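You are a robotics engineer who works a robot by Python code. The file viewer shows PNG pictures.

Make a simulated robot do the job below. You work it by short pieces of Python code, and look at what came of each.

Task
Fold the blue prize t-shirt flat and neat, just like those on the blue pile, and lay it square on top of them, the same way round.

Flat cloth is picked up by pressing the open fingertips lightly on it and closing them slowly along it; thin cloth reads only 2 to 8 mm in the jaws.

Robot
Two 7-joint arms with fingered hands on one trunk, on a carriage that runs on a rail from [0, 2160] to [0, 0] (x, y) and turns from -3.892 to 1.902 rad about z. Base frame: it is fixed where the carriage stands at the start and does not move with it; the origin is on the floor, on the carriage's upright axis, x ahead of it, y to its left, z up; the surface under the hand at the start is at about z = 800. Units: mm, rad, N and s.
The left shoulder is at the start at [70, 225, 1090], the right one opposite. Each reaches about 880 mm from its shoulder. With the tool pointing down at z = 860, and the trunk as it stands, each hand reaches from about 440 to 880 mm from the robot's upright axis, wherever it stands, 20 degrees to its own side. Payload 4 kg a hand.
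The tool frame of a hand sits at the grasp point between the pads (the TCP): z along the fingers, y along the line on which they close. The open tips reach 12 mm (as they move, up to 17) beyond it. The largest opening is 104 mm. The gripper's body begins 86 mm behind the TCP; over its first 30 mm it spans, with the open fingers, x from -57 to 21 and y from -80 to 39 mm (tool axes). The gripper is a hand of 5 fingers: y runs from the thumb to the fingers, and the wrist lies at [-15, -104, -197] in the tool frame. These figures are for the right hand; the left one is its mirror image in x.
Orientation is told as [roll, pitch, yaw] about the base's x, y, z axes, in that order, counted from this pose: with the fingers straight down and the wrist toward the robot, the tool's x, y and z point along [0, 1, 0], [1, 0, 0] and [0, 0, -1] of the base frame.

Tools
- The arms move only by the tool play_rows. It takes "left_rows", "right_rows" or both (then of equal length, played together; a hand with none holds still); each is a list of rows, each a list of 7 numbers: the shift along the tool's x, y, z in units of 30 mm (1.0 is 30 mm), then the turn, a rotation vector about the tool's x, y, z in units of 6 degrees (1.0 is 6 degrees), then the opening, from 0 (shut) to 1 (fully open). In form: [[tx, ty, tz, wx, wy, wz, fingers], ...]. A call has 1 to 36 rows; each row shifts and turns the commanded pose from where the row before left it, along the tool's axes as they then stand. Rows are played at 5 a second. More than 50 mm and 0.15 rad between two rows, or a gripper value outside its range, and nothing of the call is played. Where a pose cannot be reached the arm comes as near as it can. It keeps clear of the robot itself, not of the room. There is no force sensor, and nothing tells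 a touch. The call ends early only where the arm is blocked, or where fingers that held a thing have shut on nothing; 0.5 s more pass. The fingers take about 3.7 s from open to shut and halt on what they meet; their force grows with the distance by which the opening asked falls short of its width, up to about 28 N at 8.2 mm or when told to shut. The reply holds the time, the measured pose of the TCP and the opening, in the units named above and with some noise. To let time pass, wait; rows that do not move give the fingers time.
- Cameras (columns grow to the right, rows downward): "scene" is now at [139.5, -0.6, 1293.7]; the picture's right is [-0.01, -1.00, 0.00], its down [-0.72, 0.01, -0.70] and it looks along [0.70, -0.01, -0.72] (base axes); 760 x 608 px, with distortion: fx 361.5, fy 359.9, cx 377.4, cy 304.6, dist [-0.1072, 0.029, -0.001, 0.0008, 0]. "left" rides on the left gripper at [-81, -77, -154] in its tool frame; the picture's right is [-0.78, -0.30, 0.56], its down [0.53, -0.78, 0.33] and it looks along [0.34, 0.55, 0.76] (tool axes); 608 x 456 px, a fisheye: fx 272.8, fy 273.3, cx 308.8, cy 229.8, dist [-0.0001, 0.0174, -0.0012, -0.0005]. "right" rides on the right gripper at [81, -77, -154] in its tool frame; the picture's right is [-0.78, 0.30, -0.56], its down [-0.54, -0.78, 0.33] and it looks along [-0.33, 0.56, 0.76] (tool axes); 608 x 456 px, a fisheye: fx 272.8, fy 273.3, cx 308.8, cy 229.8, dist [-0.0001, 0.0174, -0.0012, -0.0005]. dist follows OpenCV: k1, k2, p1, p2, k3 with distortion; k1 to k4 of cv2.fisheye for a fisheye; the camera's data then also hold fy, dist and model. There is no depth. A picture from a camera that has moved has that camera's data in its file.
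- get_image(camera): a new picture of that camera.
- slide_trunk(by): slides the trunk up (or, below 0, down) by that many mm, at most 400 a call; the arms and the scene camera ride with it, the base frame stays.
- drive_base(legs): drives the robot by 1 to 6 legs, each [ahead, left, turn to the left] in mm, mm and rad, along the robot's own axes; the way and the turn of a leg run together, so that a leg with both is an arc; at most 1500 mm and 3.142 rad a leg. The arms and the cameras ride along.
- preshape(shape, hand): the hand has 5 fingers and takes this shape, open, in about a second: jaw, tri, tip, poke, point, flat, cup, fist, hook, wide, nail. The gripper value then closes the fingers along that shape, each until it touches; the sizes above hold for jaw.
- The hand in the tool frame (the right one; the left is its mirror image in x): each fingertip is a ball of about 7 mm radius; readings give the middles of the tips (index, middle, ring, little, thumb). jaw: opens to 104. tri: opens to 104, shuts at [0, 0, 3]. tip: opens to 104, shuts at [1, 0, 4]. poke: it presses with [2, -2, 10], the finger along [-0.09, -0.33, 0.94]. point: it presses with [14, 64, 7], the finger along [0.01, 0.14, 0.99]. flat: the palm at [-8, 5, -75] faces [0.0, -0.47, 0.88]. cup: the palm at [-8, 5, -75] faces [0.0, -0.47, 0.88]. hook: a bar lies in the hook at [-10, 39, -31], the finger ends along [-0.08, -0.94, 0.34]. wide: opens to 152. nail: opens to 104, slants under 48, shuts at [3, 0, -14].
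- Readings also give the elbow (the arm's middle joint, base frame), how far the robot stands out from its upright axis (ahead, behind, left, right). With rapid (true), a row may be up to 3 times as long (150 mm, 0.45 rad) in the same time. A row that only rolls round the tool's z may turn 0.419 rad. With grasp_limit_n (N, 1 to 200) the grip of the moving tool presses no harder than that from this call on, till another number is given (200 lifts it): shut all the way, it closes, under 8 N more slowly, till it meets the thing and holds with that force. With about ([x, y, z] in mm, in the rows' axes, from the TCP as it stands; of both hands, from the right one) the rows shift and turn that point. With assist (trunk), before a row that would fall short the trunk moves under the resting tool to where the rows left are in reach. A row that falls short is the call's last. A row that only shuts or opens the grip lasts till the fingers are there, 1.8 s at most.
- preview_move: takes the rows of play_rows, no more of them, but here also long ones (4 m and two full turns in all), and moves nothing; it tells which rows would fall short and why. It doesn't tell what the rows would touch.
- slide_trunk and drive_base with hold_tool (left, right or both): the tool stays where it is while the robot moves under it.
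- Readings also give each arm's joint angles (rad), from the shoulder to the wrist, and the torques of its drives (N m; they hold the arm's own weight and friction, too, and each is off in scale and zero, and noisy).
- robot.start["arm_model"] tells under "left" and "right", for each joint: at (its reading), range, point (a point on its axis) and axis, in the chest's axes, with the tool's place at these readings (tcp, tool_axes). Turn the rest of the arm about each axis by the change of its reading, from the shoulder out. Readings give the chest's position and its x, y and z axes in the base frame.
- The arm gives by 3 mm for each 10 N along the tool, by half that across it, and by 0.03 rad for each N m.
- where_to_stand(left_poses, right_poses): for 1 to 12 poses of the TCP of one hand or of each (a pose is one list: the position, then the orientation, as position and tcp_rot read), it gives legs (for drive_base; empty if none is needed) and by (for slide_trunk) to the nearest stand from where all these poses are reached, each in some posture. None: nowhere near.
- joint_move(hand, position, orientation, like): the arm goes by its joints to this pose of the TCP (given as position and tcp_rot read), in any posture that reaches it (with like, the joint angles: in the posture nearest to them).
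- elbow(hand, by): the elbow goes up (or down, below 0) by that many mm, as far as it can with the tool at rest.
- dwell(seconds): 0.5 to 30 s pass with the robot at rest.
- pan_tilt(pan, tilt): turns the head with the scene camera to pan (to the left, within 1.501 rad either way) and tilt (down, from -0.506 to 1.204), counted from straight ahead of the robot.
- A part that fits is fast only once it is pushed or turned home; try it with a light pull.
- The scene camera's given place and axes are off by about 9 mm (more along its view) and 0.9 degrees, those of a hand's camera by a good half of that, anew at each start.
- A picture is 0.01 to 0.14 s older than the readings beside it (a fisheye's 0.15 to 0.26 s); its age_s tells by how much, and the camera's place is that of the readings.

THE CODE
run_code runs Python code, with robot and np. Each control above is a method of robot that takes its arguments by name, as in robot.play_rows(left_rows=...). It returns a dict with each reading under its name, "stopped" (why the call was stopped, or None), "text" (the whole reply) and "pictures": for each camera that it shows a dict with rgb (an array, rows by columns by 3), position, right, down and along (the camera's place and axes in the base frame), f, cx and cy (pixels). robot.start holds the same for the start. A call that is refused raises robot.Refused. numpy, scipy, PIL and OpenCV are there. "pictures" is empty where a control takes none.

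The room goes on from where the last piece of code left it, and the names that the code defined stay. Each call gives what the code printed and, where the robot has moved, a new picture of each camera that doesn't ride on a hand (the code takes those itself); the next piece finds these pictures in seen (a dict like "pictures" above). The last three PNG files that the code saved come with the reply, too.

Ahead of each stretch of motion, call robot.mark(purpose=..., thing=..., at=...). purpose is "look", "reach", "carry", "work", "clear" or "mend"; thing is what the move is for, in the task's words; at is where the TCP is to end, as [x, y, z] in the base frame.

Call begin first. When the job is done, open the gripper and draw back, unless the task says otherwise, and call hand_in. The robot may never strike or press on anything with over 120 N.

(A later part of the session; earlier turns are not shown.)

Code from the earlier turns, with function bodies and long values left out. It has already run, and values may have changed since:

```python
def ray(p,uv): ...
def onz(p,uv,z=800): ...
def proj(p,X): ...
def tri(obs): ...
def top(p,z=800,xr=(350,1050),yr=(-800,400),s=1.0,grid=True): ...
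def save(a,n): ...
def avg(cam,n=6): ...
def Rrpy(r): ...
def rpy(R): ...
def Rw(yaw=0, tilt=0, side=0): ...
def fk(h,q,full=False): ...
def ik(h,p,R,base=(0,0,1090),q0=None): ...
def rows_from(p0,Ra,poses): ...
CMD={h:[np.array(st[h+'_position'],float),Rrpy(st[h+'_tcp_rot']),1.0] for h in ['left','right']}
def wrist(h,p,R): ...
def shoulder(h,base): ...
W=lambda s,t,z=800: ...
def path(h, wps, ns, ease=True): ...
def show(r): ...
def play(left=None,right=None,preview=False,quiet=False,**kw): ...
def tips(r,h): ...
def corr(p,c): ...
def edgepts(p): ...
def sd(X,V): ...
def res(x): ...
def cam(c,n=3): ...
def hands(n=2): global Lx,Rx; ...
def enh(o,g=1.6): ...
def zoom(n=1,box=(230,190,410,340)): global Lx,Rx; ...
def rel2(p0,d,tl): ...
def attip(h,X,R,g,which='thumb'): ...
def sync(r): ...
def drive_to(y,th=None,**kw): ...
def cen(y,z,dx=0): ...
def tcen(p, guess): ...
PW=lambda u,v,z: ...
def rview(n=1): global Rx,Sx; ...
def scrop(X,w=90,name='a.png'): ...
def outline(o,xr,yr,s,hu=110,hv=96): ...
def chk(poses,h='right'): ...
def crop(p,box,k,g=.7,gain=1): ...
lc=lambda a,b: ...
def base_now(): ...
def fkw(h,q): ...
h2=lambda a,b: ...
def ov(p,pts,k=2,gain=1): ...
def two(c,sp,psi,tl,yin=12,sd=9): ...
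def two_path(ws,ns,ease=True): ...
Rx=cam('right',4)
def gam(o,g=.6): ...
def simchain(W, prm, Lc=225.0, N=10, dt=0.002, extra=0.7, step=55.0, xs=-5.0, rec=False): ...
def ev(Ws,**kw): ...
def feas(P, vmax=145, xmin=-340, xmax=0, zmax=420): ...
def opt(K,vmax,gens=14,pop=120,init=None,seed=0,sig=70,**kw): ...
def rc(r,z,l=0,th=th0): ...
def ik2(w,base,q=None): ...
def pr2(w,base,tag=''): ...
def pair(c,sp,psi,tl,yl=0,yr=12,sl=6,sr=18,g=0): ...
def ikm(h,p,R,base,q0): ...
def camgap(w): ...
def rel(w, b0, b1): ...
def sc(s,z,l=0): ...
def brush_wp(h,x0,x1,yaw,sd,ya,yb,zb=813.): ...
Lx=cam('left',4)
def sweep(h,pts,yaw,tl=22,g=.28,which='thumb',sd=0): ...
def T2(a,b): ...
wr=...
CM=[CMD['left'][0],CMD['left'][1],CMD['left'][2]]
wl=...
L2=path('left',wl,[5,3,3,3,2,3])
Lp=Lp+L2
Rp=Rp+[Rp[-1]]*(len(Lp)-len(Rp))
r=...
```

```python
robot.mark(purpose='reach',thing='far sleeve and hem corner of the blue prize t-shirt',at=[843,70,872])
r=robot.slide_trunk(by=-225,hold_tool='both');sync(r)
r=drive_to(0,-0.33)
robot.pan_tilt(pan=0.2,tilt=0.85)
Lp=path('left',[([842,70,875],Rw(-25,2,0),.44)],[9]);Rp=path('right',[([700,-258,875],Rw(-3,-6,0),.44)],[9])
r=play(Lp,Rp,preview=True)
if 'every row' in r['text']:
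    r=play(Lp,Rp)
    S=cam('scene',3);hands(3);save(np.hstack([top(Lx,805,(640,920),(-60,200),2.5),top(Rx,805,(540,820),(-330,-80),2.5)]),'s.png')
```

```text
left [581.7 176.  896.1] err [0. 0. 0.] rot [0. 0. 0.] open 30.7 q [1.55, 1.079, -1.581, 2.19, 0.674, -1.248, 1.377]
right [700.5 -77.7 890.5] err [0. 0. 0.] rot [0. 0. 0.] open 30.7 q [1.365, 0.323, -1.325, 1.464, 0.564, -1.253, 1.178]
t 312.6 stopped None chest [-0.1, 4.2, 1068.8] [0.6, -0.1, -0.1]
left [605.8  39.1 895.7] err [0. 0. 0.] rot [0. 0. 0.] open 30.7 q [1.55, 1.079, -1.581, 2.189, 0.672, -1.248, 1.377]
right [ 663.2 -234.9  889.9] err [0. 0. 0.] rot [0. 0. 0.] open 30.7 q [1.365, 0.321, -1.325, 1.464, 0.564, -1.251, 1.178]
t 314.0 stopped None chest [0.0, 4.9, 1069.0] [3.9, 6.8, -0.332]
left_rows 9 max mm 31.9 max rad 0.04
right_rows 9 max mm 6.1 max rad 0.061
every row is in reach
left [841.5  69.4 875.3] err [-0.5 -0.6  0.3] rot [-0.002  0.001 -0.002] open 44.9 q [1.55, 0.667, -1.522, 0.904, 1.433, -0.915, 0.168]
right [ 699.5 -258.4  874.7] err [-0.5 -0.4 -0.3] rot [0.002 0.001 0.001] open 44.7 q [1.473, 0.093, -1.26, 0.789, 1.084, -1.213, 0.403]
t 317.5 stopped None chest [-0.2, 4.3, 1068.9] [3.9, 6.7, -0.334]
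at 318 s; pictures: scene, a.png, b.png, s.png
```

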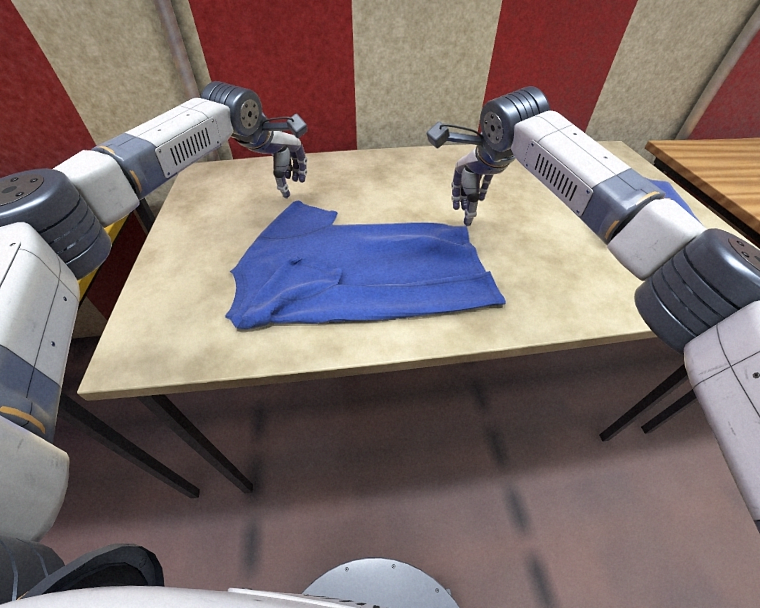

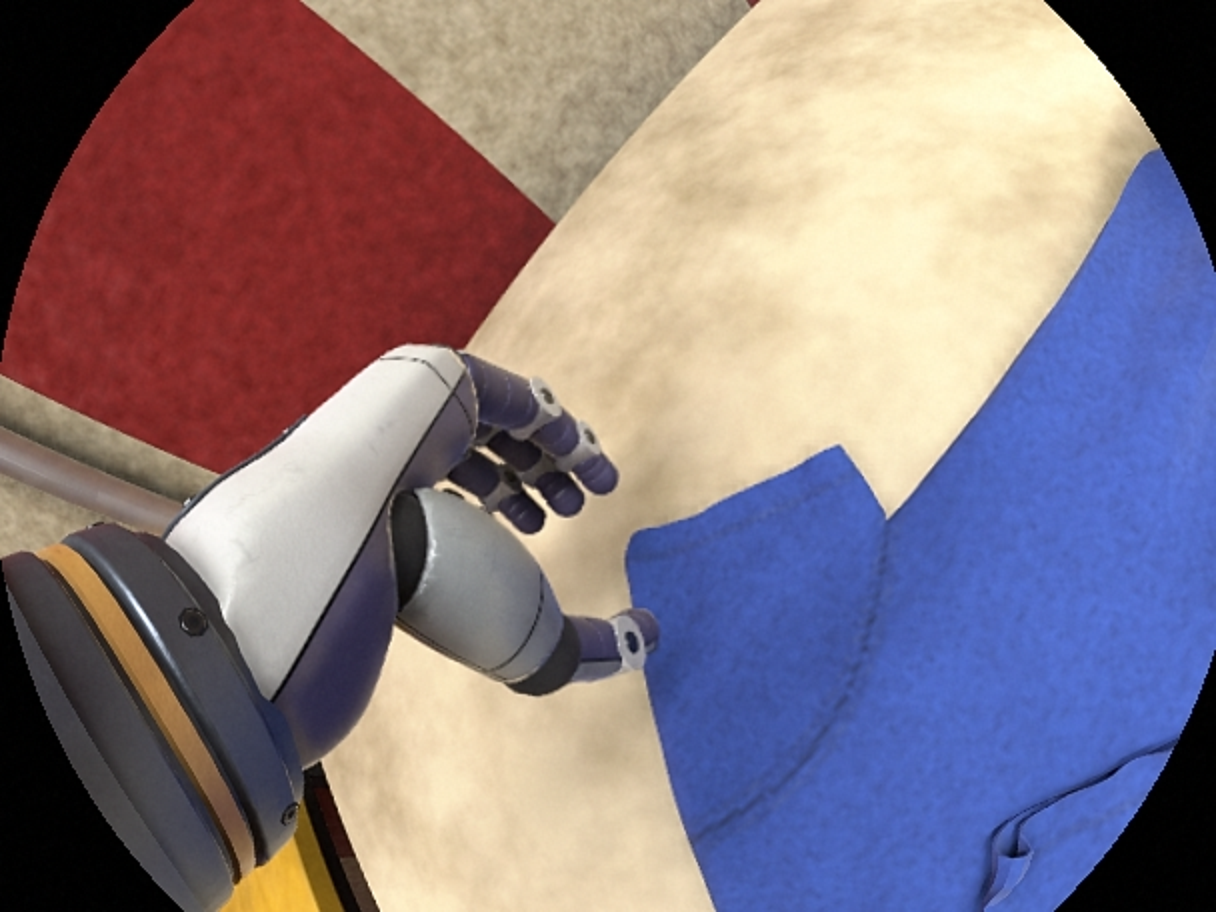

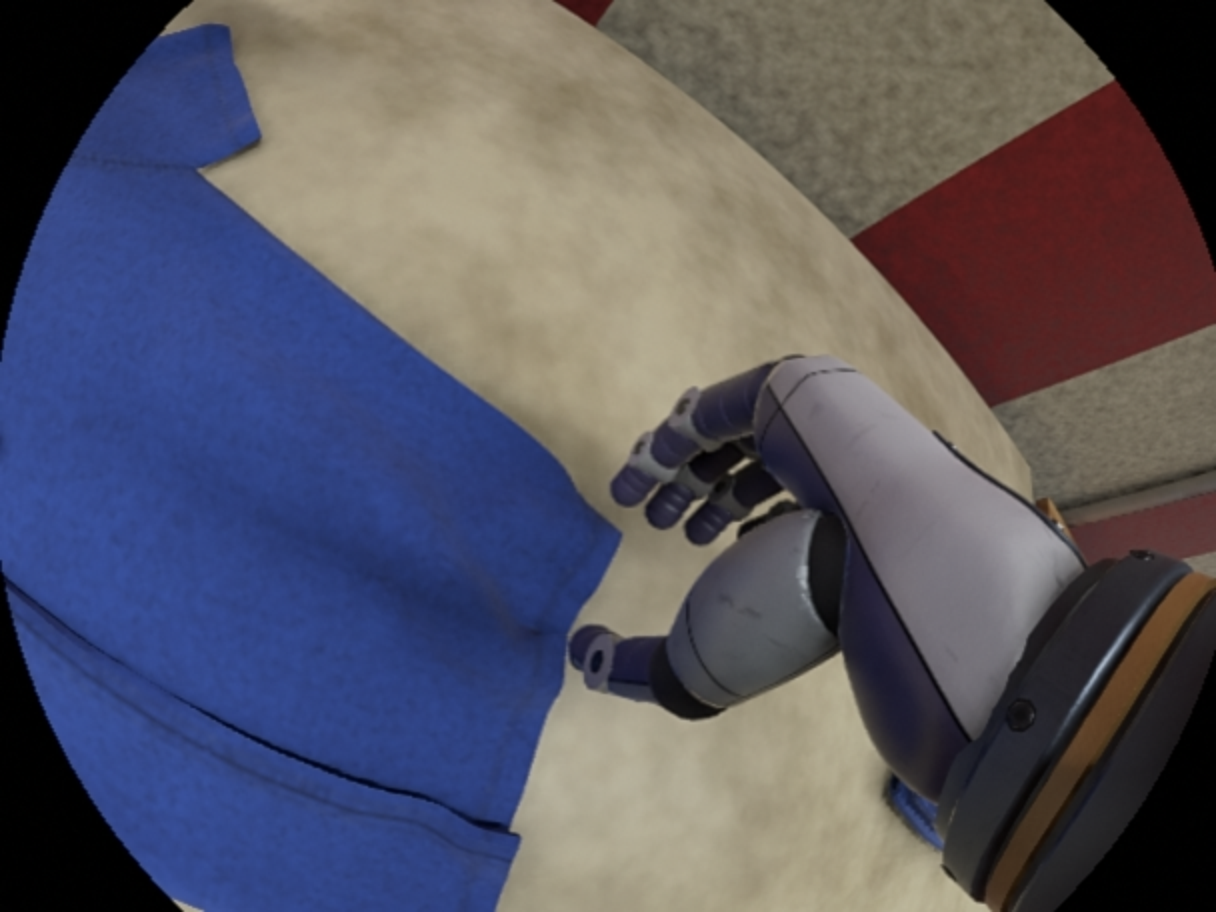

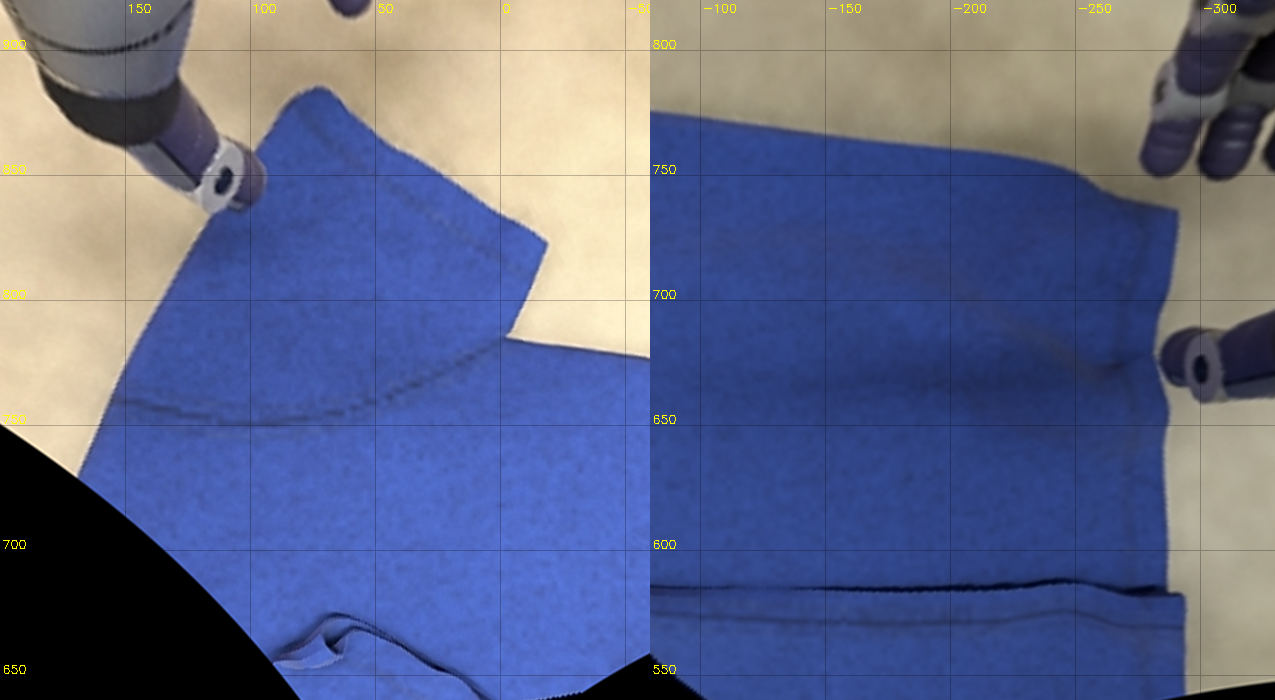

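```python
robot.mark(purpose='work',thing='far hem corner of the blue prize t-shirt',at=[788,-262,818])
wr=sweep('right',[[716,-264,830],[718,-264,810.2],[745,-263,810.2],[768,-261,810.2],[770,-261,828]],-3,tl=22,g=.28)+[([742,-254,862],Rw(-3,5,0),.44)]
Rp=path('right',wr,[5,3,3,3,2,4])
r=play(None,Rp,preview=True)
if 'every row' in r['text']:
    r=play(None,Rp)
    S=cam('scene',3);Rx=cam('right',3);save(np.hstack([top(S,805,(490,820),(-330,-80),2.5),top(Rx,805,(490,820),(-330,-80),2.5)]),'s.png')
```

```text
right_rows 20 max mm 15.8 max rad 0.106
every row is in reach
left [841.5  69.5 875. ] err [-0.5 -0.5  0. ] rot [-0.002  0.001 -0.002] open 44.9 q [1.55, 0.667, -1.522, 0.906, 1.431, -0.915, 0.169]
right [ 741.5 -254.6  861.9] err [-0.5 -0.6 -0.1] rot [-0.002 -0.002  0.   ] open 44.4 q [1.438, 0.073, -1.3, 0.761, 0.984, -0.976, 0.461]
t 322.0 stopped None chest [0.0, 4.2, 1068.6] [3.9, 6.7, -0.334]
at 322 s; pictures: scene, s.png
```

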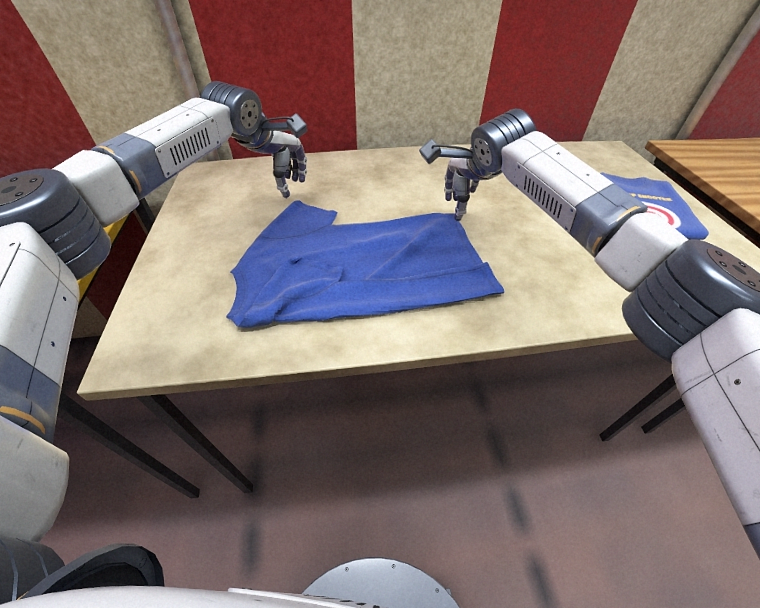

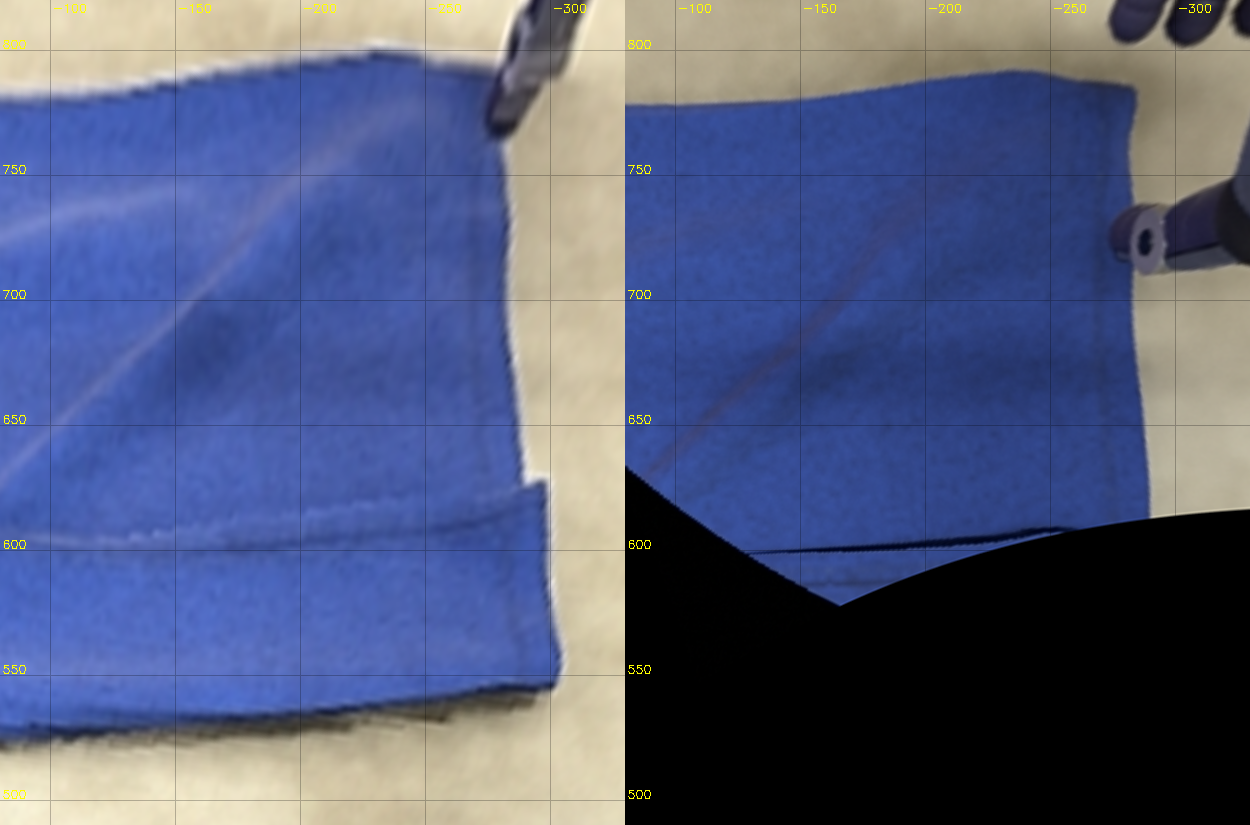

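```python
robot.mark(purpose='reach',thing='far sleeve and hem corner of the blue prize t-shirt',at=[840,68,810])
RL=Rw(-25,2,0);RR=Rw(0,3,0)
pl=np.array([838,66,809.7]);pr=np.array([747,-251,809.7])
Lp=path('left',[(pl+[0,0,16],RL,.44),(pl,RL,.44)],[3,3]);Rp=path('right',[(pr+[0,0,16],RR,.44),(pr,RR,.44)],[3,3])
gs=np.linspace(.44,0,12)[1:].tolist()+[0,0]
Lp+=[(pl,RL,g) for g in gs];Rp+=[(pr,RR,g) for g in gs]
Lp+=[(pl+[-6*i,0,13*i],RL,0) for i in (.7,1.8,3,3.8)];Rp+=[(pr+[-3*i,0,7*i],RR,0) for i in (.7,1.8,3,3.8)]
r=play(Lp,Rp,preview=True)
if 'every row' in r['text']:
    r=play(Lp,Rp,grasp_limit_n=18)
```

```text
left_rows 23 max mm 22.8 max rad 0.0
right_rows 23 max mm 16.5 max rad 0.026
every row is in reach
left [814.6  64.8 859.2] err [-0.6 -1.2  0.1] rot [-0.002  0.001 -0.002] open 4.1 q [1.527, 0.744, -1.543, 1.093, 1.349, -0.897, 0.312]
right [ 735.5 -251.7  836.7] err [-0.1 -0.7  0.4] rot [ 0.002  0.    -0.005] open 6.7 q [1.396, 0.063, -1.271, 0.733, 1.004, -0.967, 0.374]
t 328.8 stopped None chest [-0.0, 4.1, 1069.7] [3.9, 6.7, -0.334]
at 329 s; pictures: scene
```

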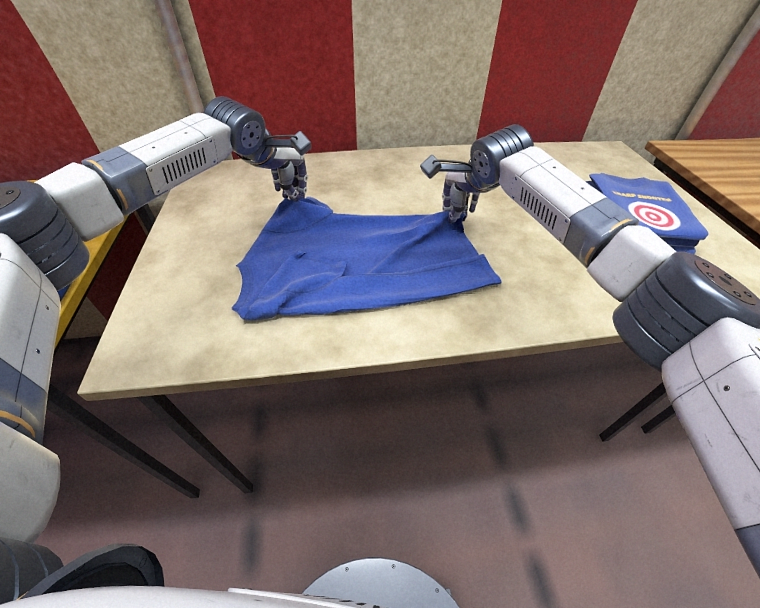

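```python
S=cam('scene',4);hands(2);save(top(S,806,(450,900),(-340,240),2.1),'s.png')
```

```text
at 329 s; pictures: a.png, b.png, s.png
```

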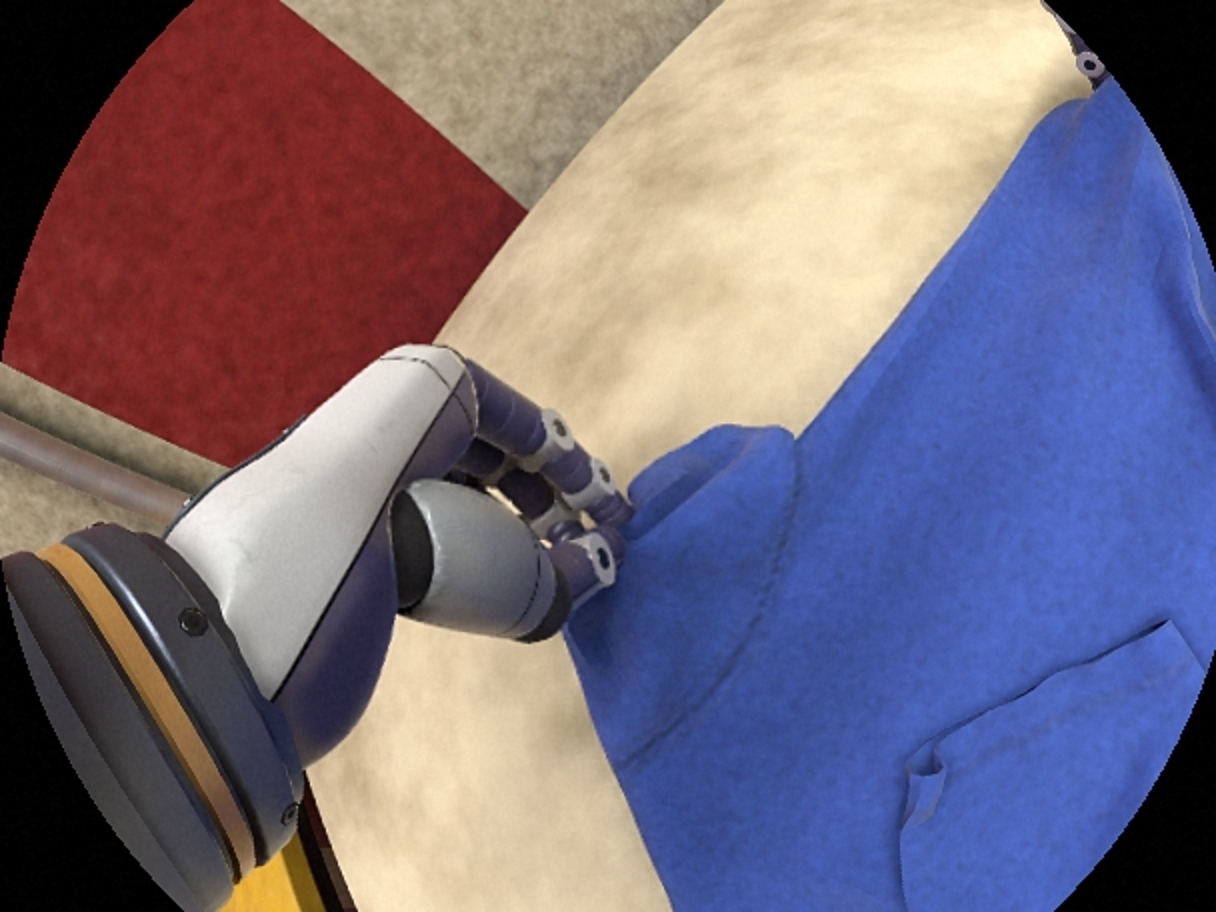

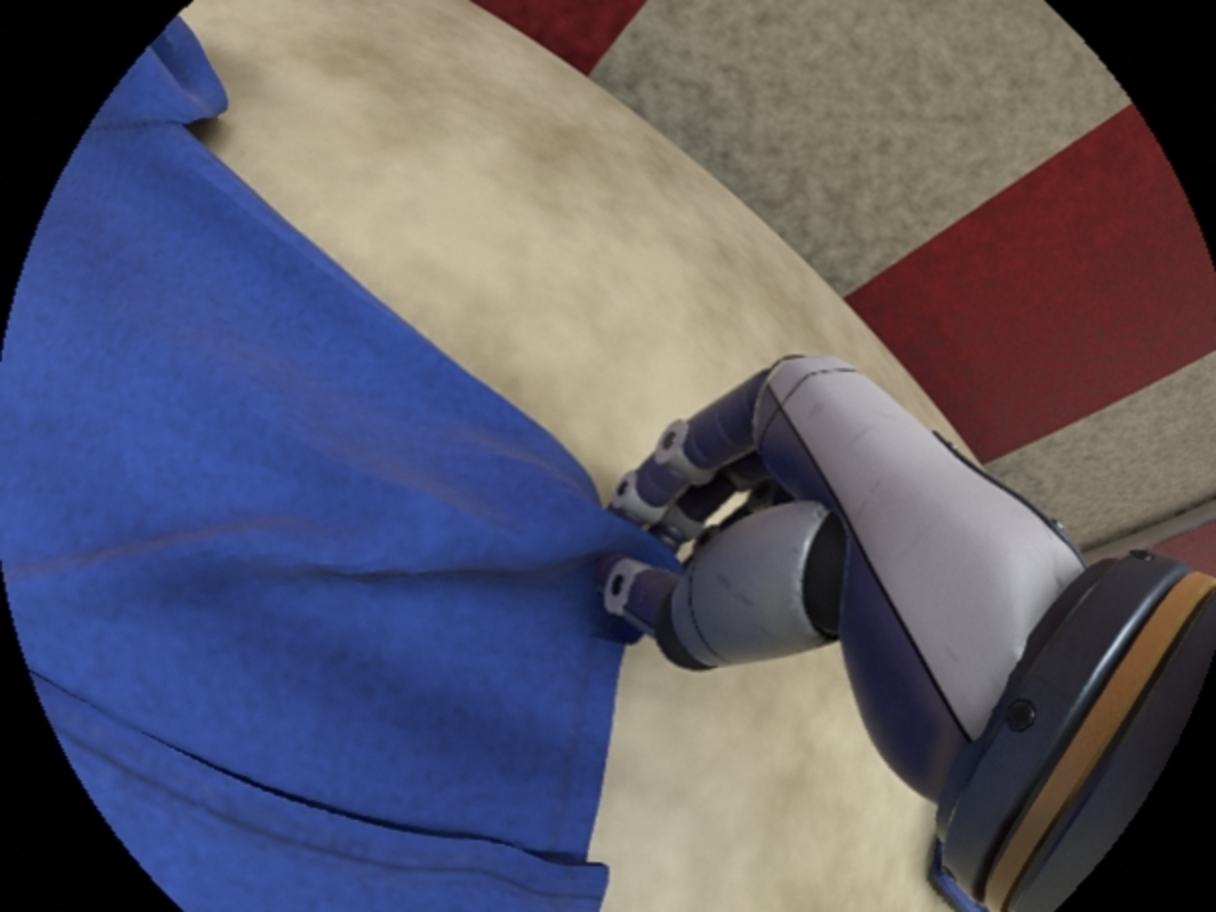

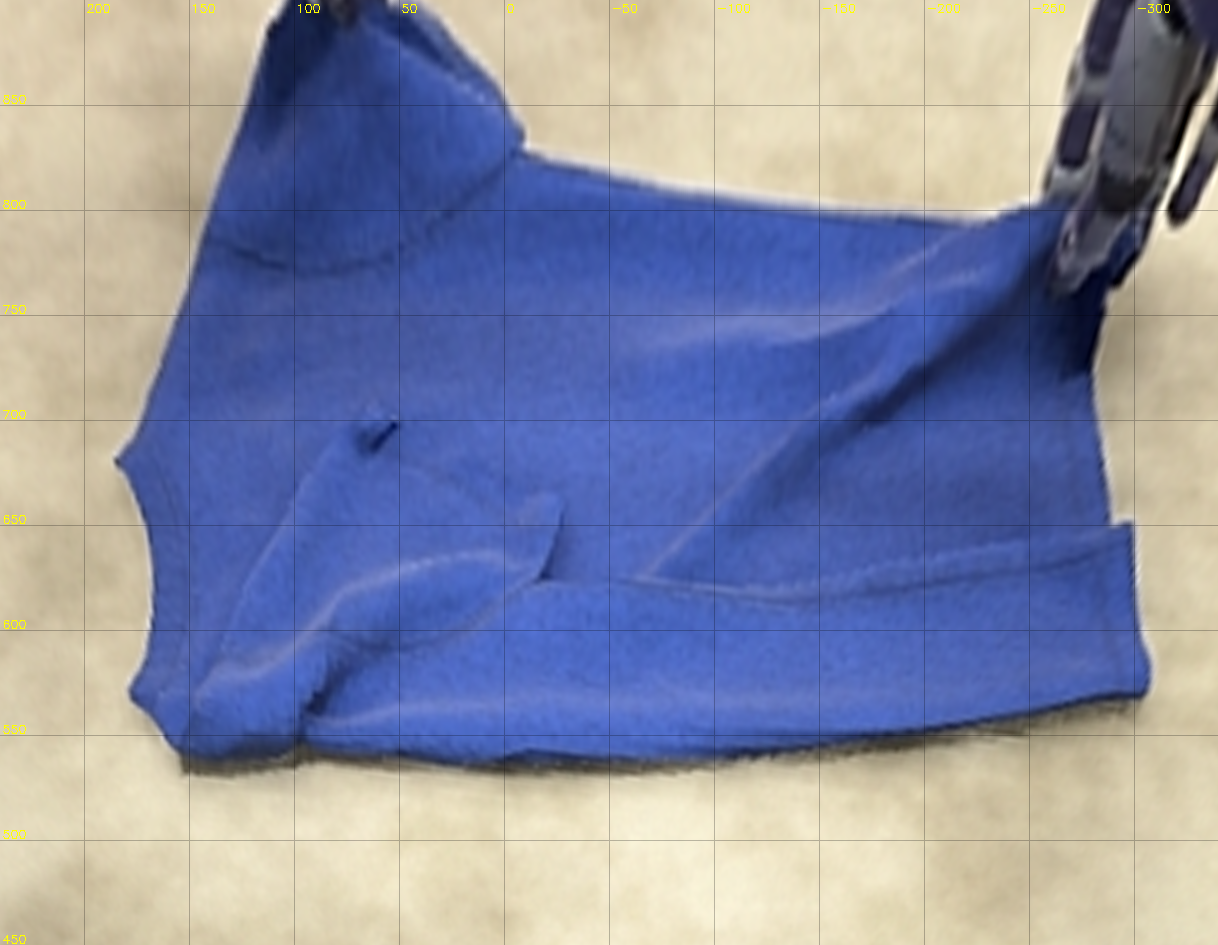

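```python
robot.mark(purpose='work',thing='far side of the blue prize t-shirt',at=[675,-103,830])
wl=[([775,66,900],Rw(-15,2,0),0),([715,66,912],Rw(-2,0,0),0),([662,64,882],Rw(8,-3,0),0),([641,63,834],Rw(12,-4,0),0)]
wr=[([733,-264,840],Rw(0,3,0),0),([725,-268,841],Rw(0,2,0),0),([716,-269,837],Rw(0,0,0),0),([710,-269,828],Rw(0,-2,0),0)]
Lp=path('left',wl,[4,3,3,4]);Rp=path('right',wr,[4,3,3,4])
print([round(np.linalg.norm(a[0]-b[0])) for a,b in zip(Lp,Rp)])
r=play(Lp,Rp,preview=True)
if 'every row' in r['text']:
    r=play(Lp,Rp)
    S=cam('scene',3);hands(2);save(np.hstack([top(Lx,808,(490,800),(-100,220),2.2),top(Rx,808,(490,800),(-330,-60),2.2)]),'s.png')
```

```text
[330, 333, 335, 338, 339, 340, 342, 342, 341, 340, 340, 339, 339, 339]
left_rows 14 max mm 25.2 max rad 0.086
right_rows 14 max mm 4.0 max rad 0.013
every row is in reach
left [640.9  62.1 834.2] err [-0.1 -0.9  0.2] rot [ 0.004 -0.003 -0.002] open 3.8 q [1.606, 0.888, -1.703, 1.838, 0.981, -1.438, 1.56]
right [ 709.1 -269.8  828.5] err [-0.9 -0.8  0.5] rot [ 0.     0.003 -0.005] open 5.5 q [1.4, 0.127, -1.288, 0.805, 1.063, -1.061, 0.363]
t 332.6 stopped None chest [-0.1, 4.1, 1067.1] [3.9, 6.7, -0.334]
at 333 s; pictures: scene, a.png, b.png, s.png
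```

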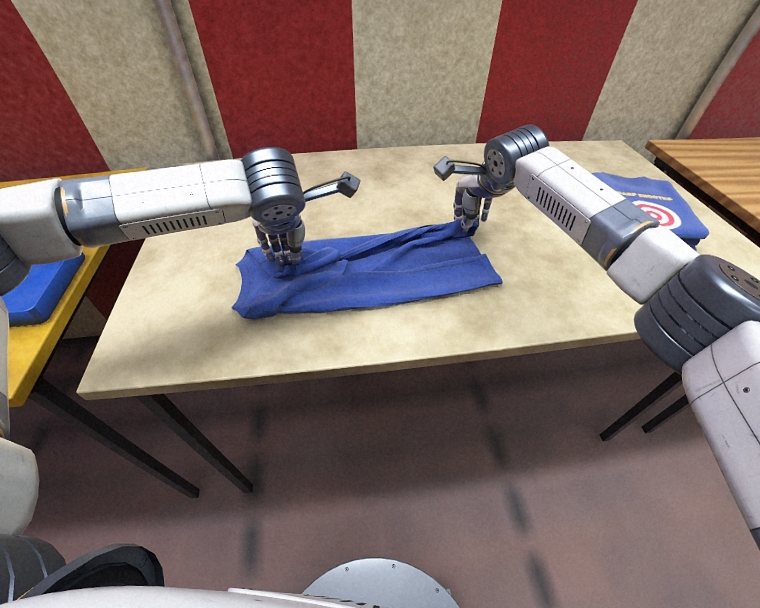

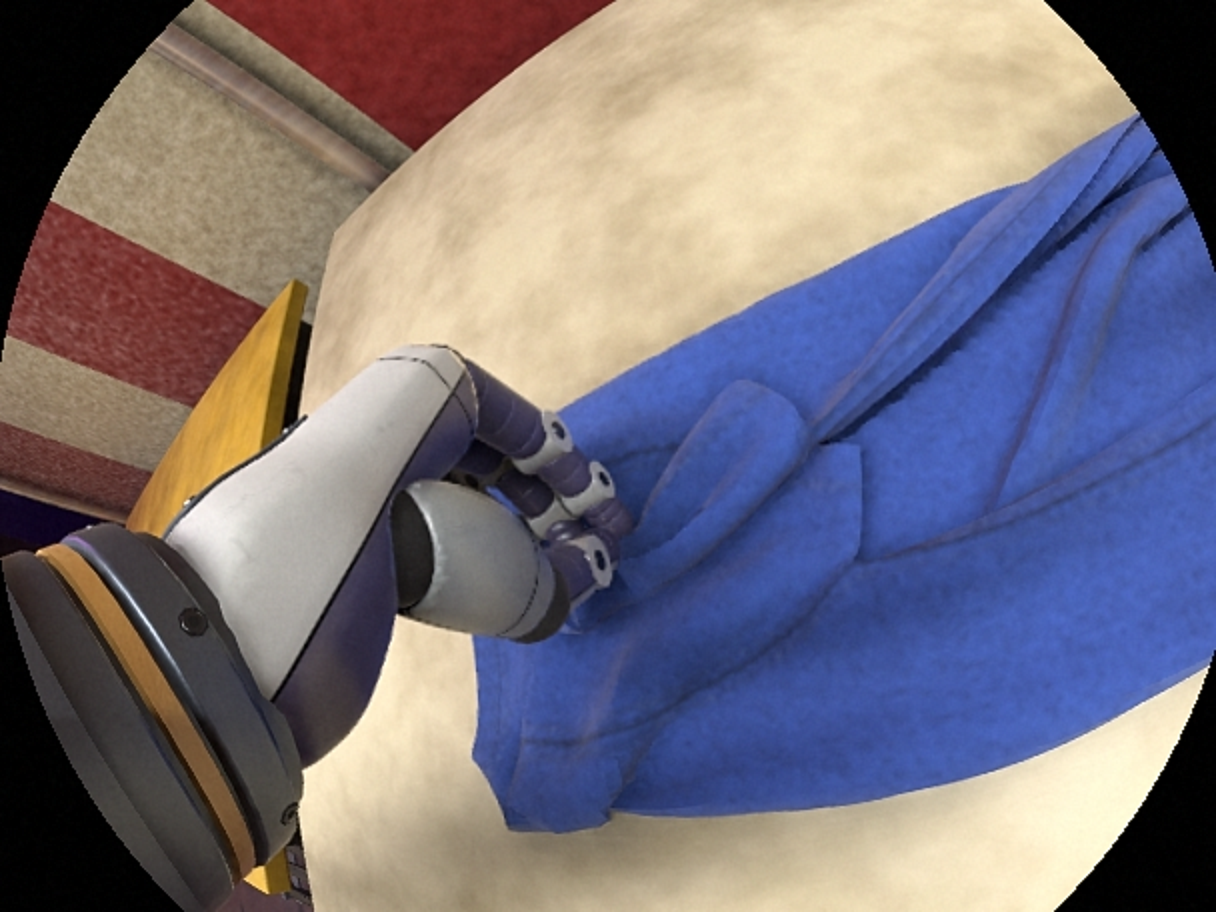

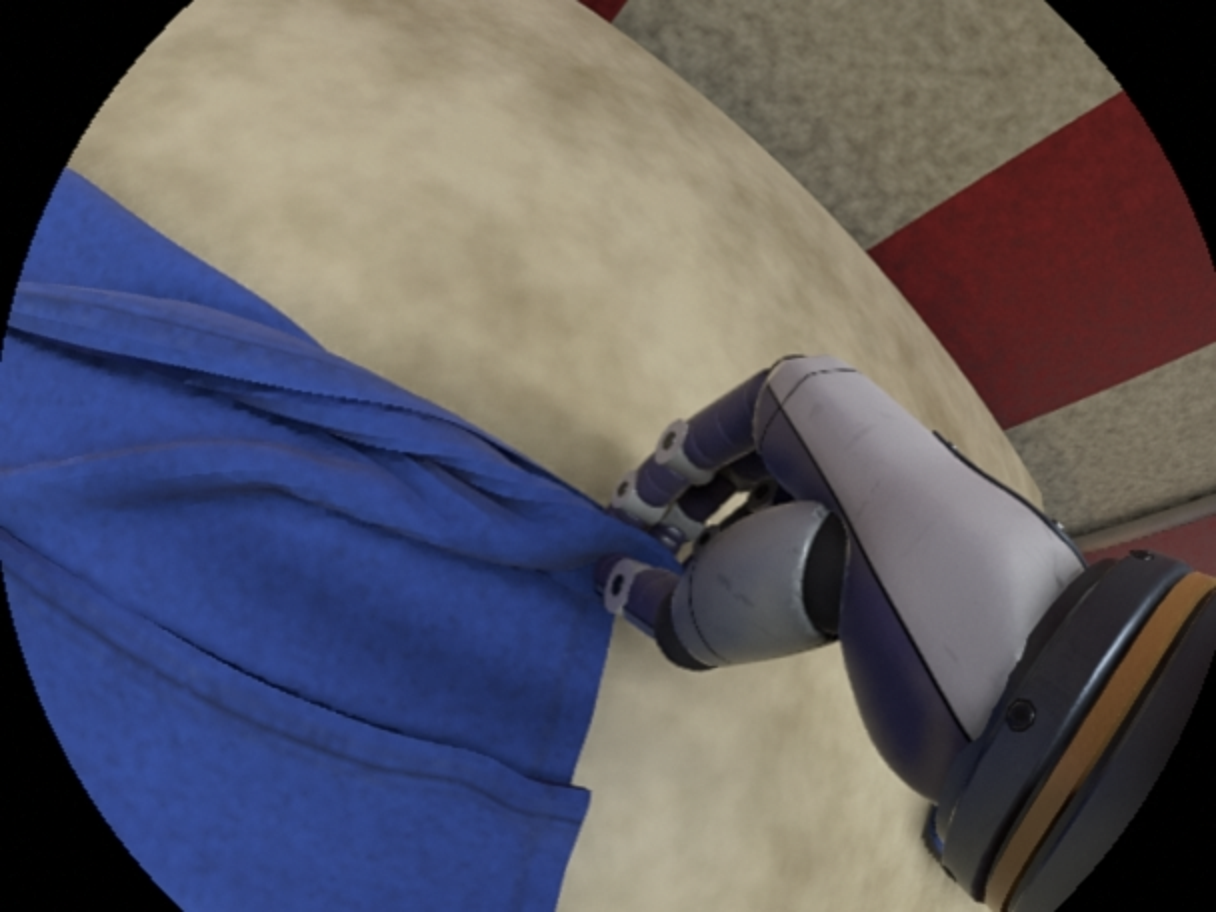

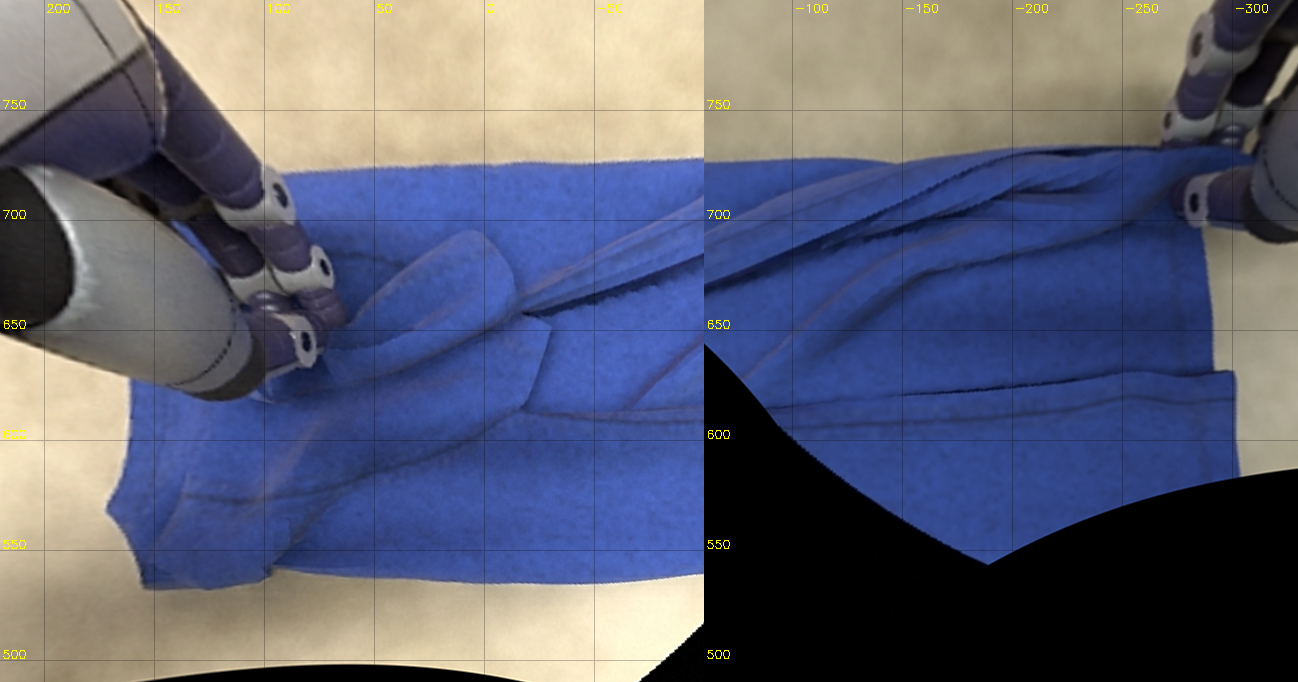

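```python
robot.mark(purpose='work',thing='far side of the blue prize t-shirt',at=[560,5,830])
F='finger'
wl=[attip('left',[652,66,834],Rw(12,-8,0),.2,F),attip('left',[690,52,850],Rw(14,-16,0),.4,F)]+sweep('left',[[712,45,838],[706,42,823],[650,28,820.5],[572,8,819.5],[562,6,842]],14,-18,.42,F)+[([560,20,895],Rw(5,-5,0),.42)]
wr=[attip('right',[722,-271,827],Rw(0,-4,0),.2,F),attip('right',[742,-262,838],Rw(0,-8,0),.5,F)]+sweep('right',[[748,-255,830],[742,-255,820],[705,-256,817],[652,-258,816],[646,-258,838]],0,-10,.75,F)+[([610,-250,895],Rw(0,-3,0),.6)]
Lp=path('left',wl,[4,4,3,2,4,6,2,4]);Rp=path('right',wr,[4,4,3,2,4,6,2,4])
r=play(Lp,Rp,preview=True)
if 'every row' in r['text']:
    r=play(Lp,Rp)
    S=cam('scene',3);hands(2);save(np.hstack([top(Lx,808,(490,800),(-100,220),2.2),top(Rx,808,(490,800),(-330,-60),2.2)]),'s.png')
```

```text
left_rows 29 max mm 18.4 max rad 0.073
right_rows 29 max mm 14.1 max rad 0.032
every row is in reach
left [560.2  19.6 895.4] err [ 0.2 -0.4  0.4] rot [-0.002 -0.001  0.004] open 42.9 q [1.698, 0.853, -1.623, 2.065, 1.107, -1.602, 1.625]
right [ 609.9 -250.2  895.6] err [-0.1 -0.2  0.6] rot [-0.003 -0.001 -0.002] open 60.6 q [1.428, 0.393, -1.265, 1.429, 1.033, -1.326, 0.668]
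t 338.9 stopped None chest [0.1, 4.1, 1069.7] [3.9, 6.7, -0.334]
at 339 s; pictures: scene, a.png, b.png, s.png
```

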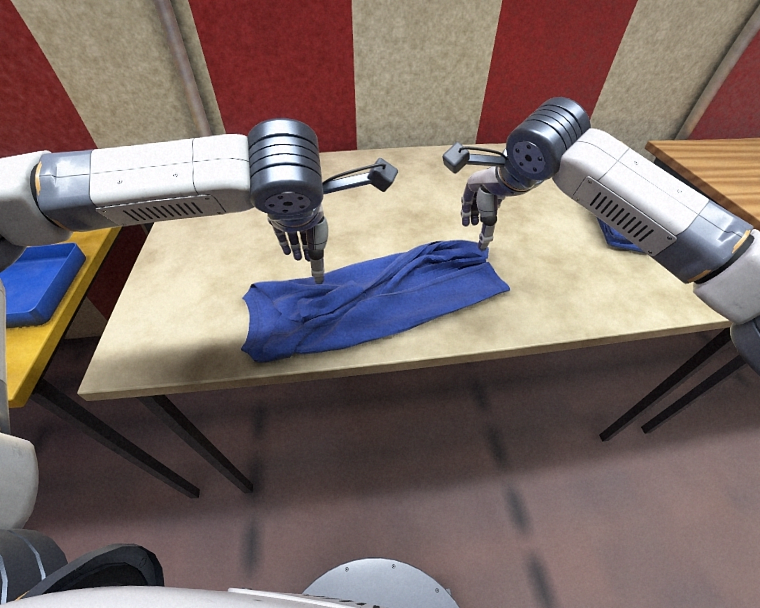

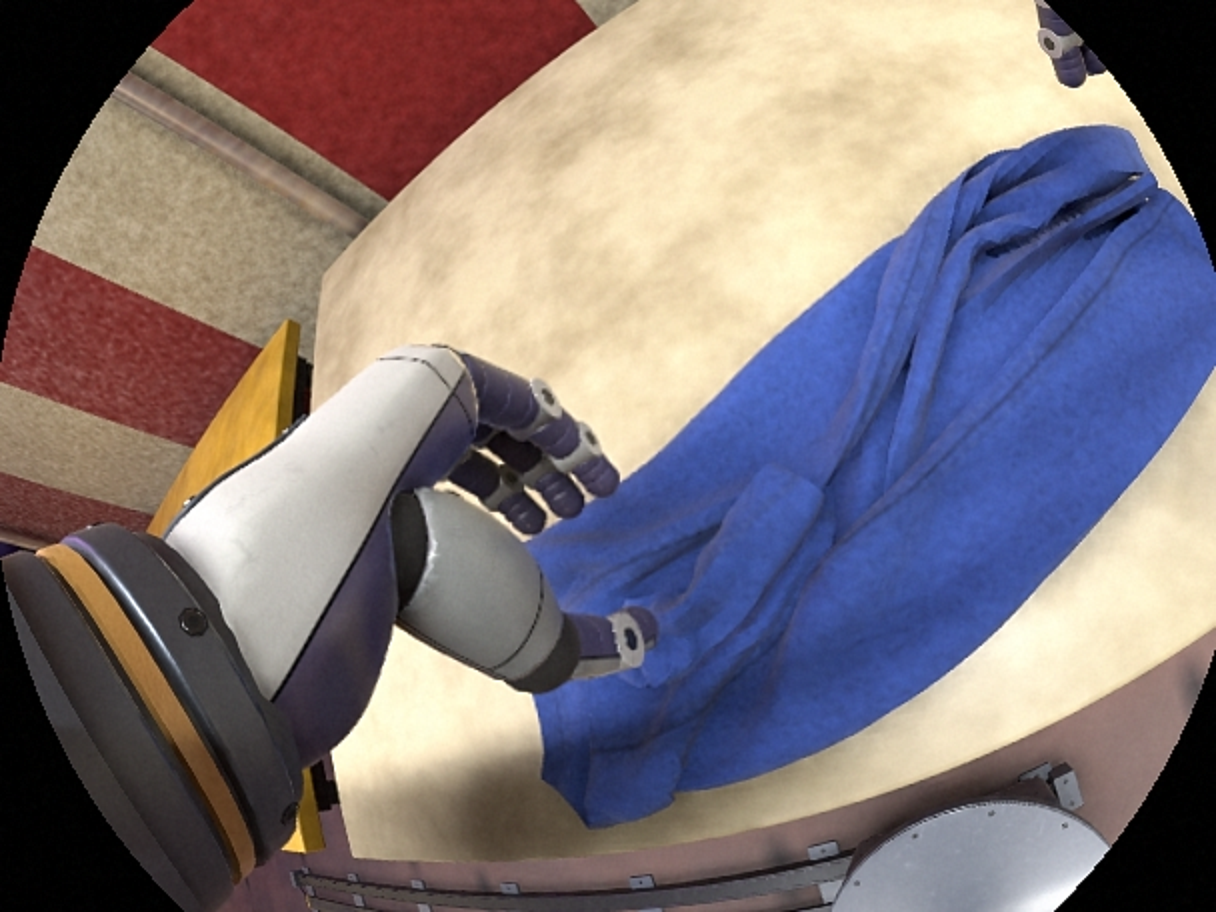

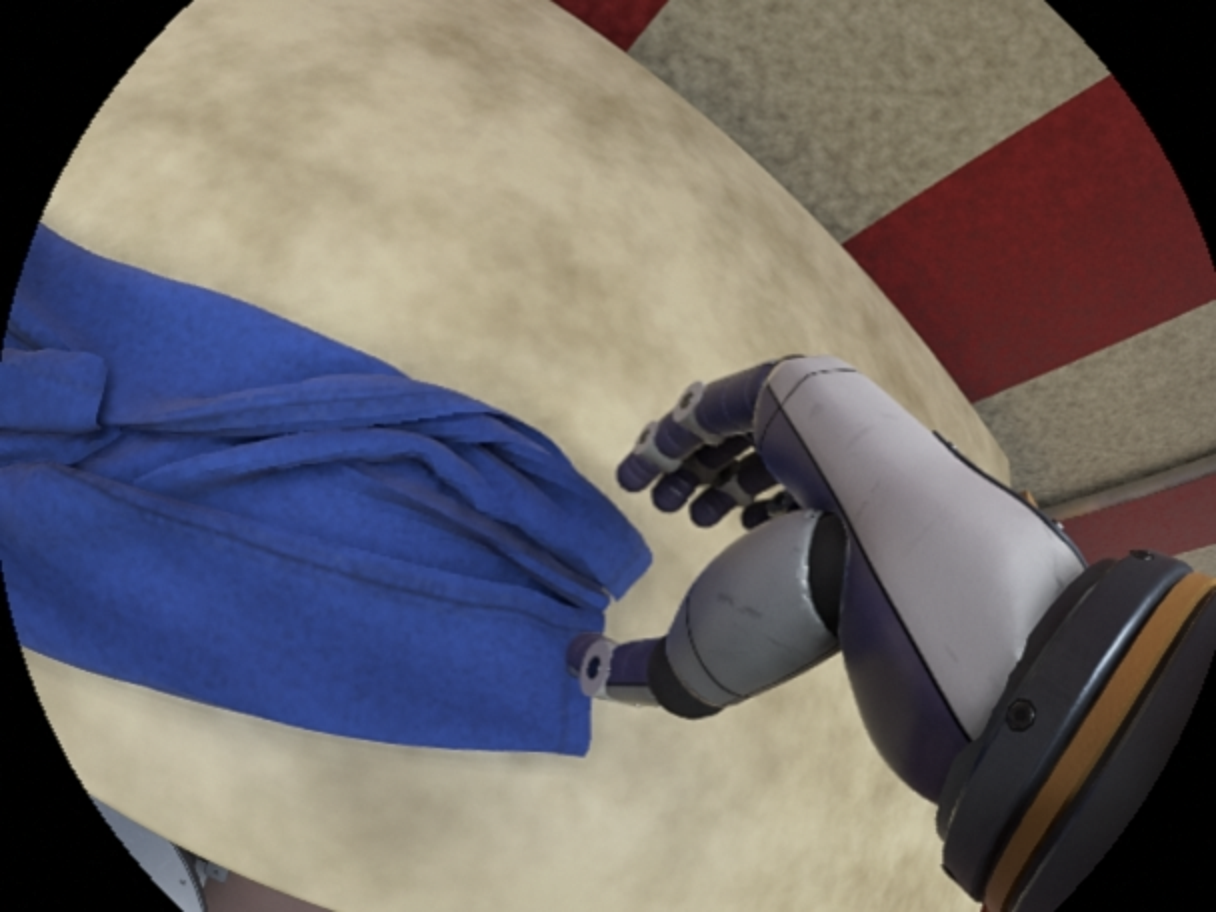

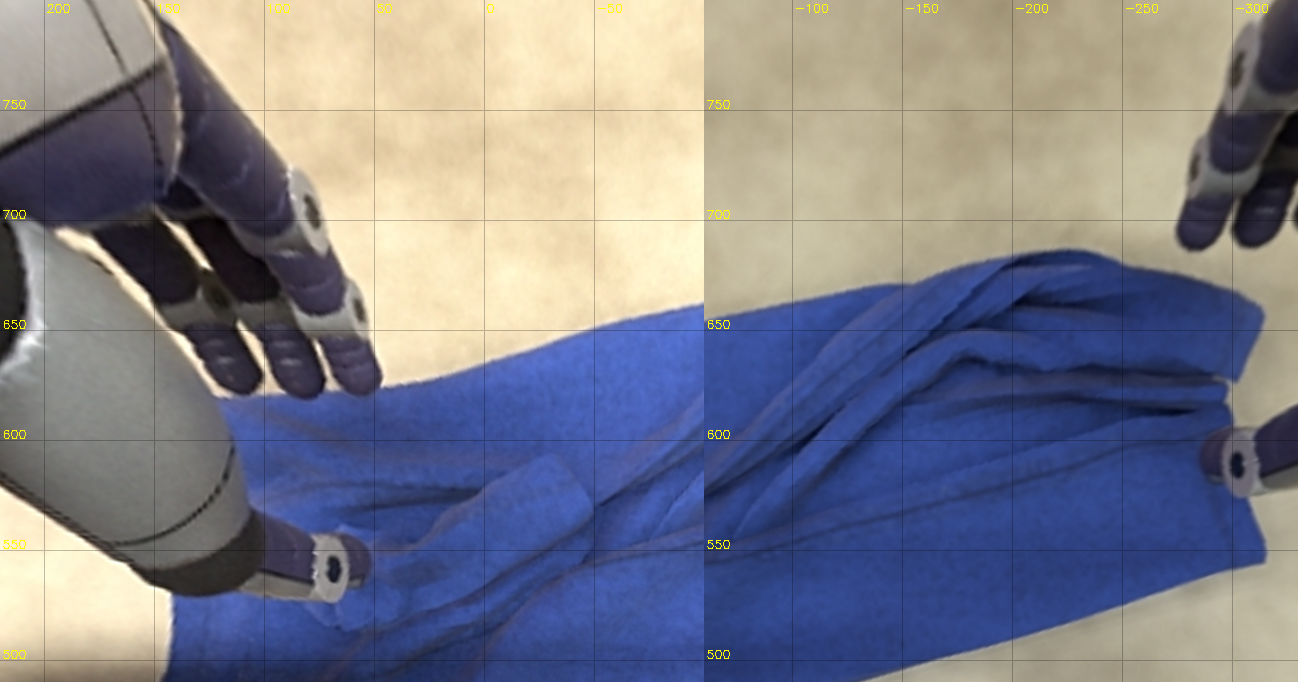

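```python
S=cam('scene',5);o=top(S,808,(420,760),(-340,200),2.4);save((np.clip(o/255.*1.25,0,1)**.9*255).astype(np.uint8),'s.png')
o=top(Rx,808,(440,740),(-330,40),3.2);save((np.clip(o/255.*1.6,0,1)**.9*255).astype(np.uint8),'b.png')
o=top(Lx,808,(420,720),(-200,190),3.2);save((np.clip(o/255.*1.1,0,1)**.9*255).astype(np.uint8),'a.png')
```

```text
at 339 s; pictures: s.png, b.png, a.png
```

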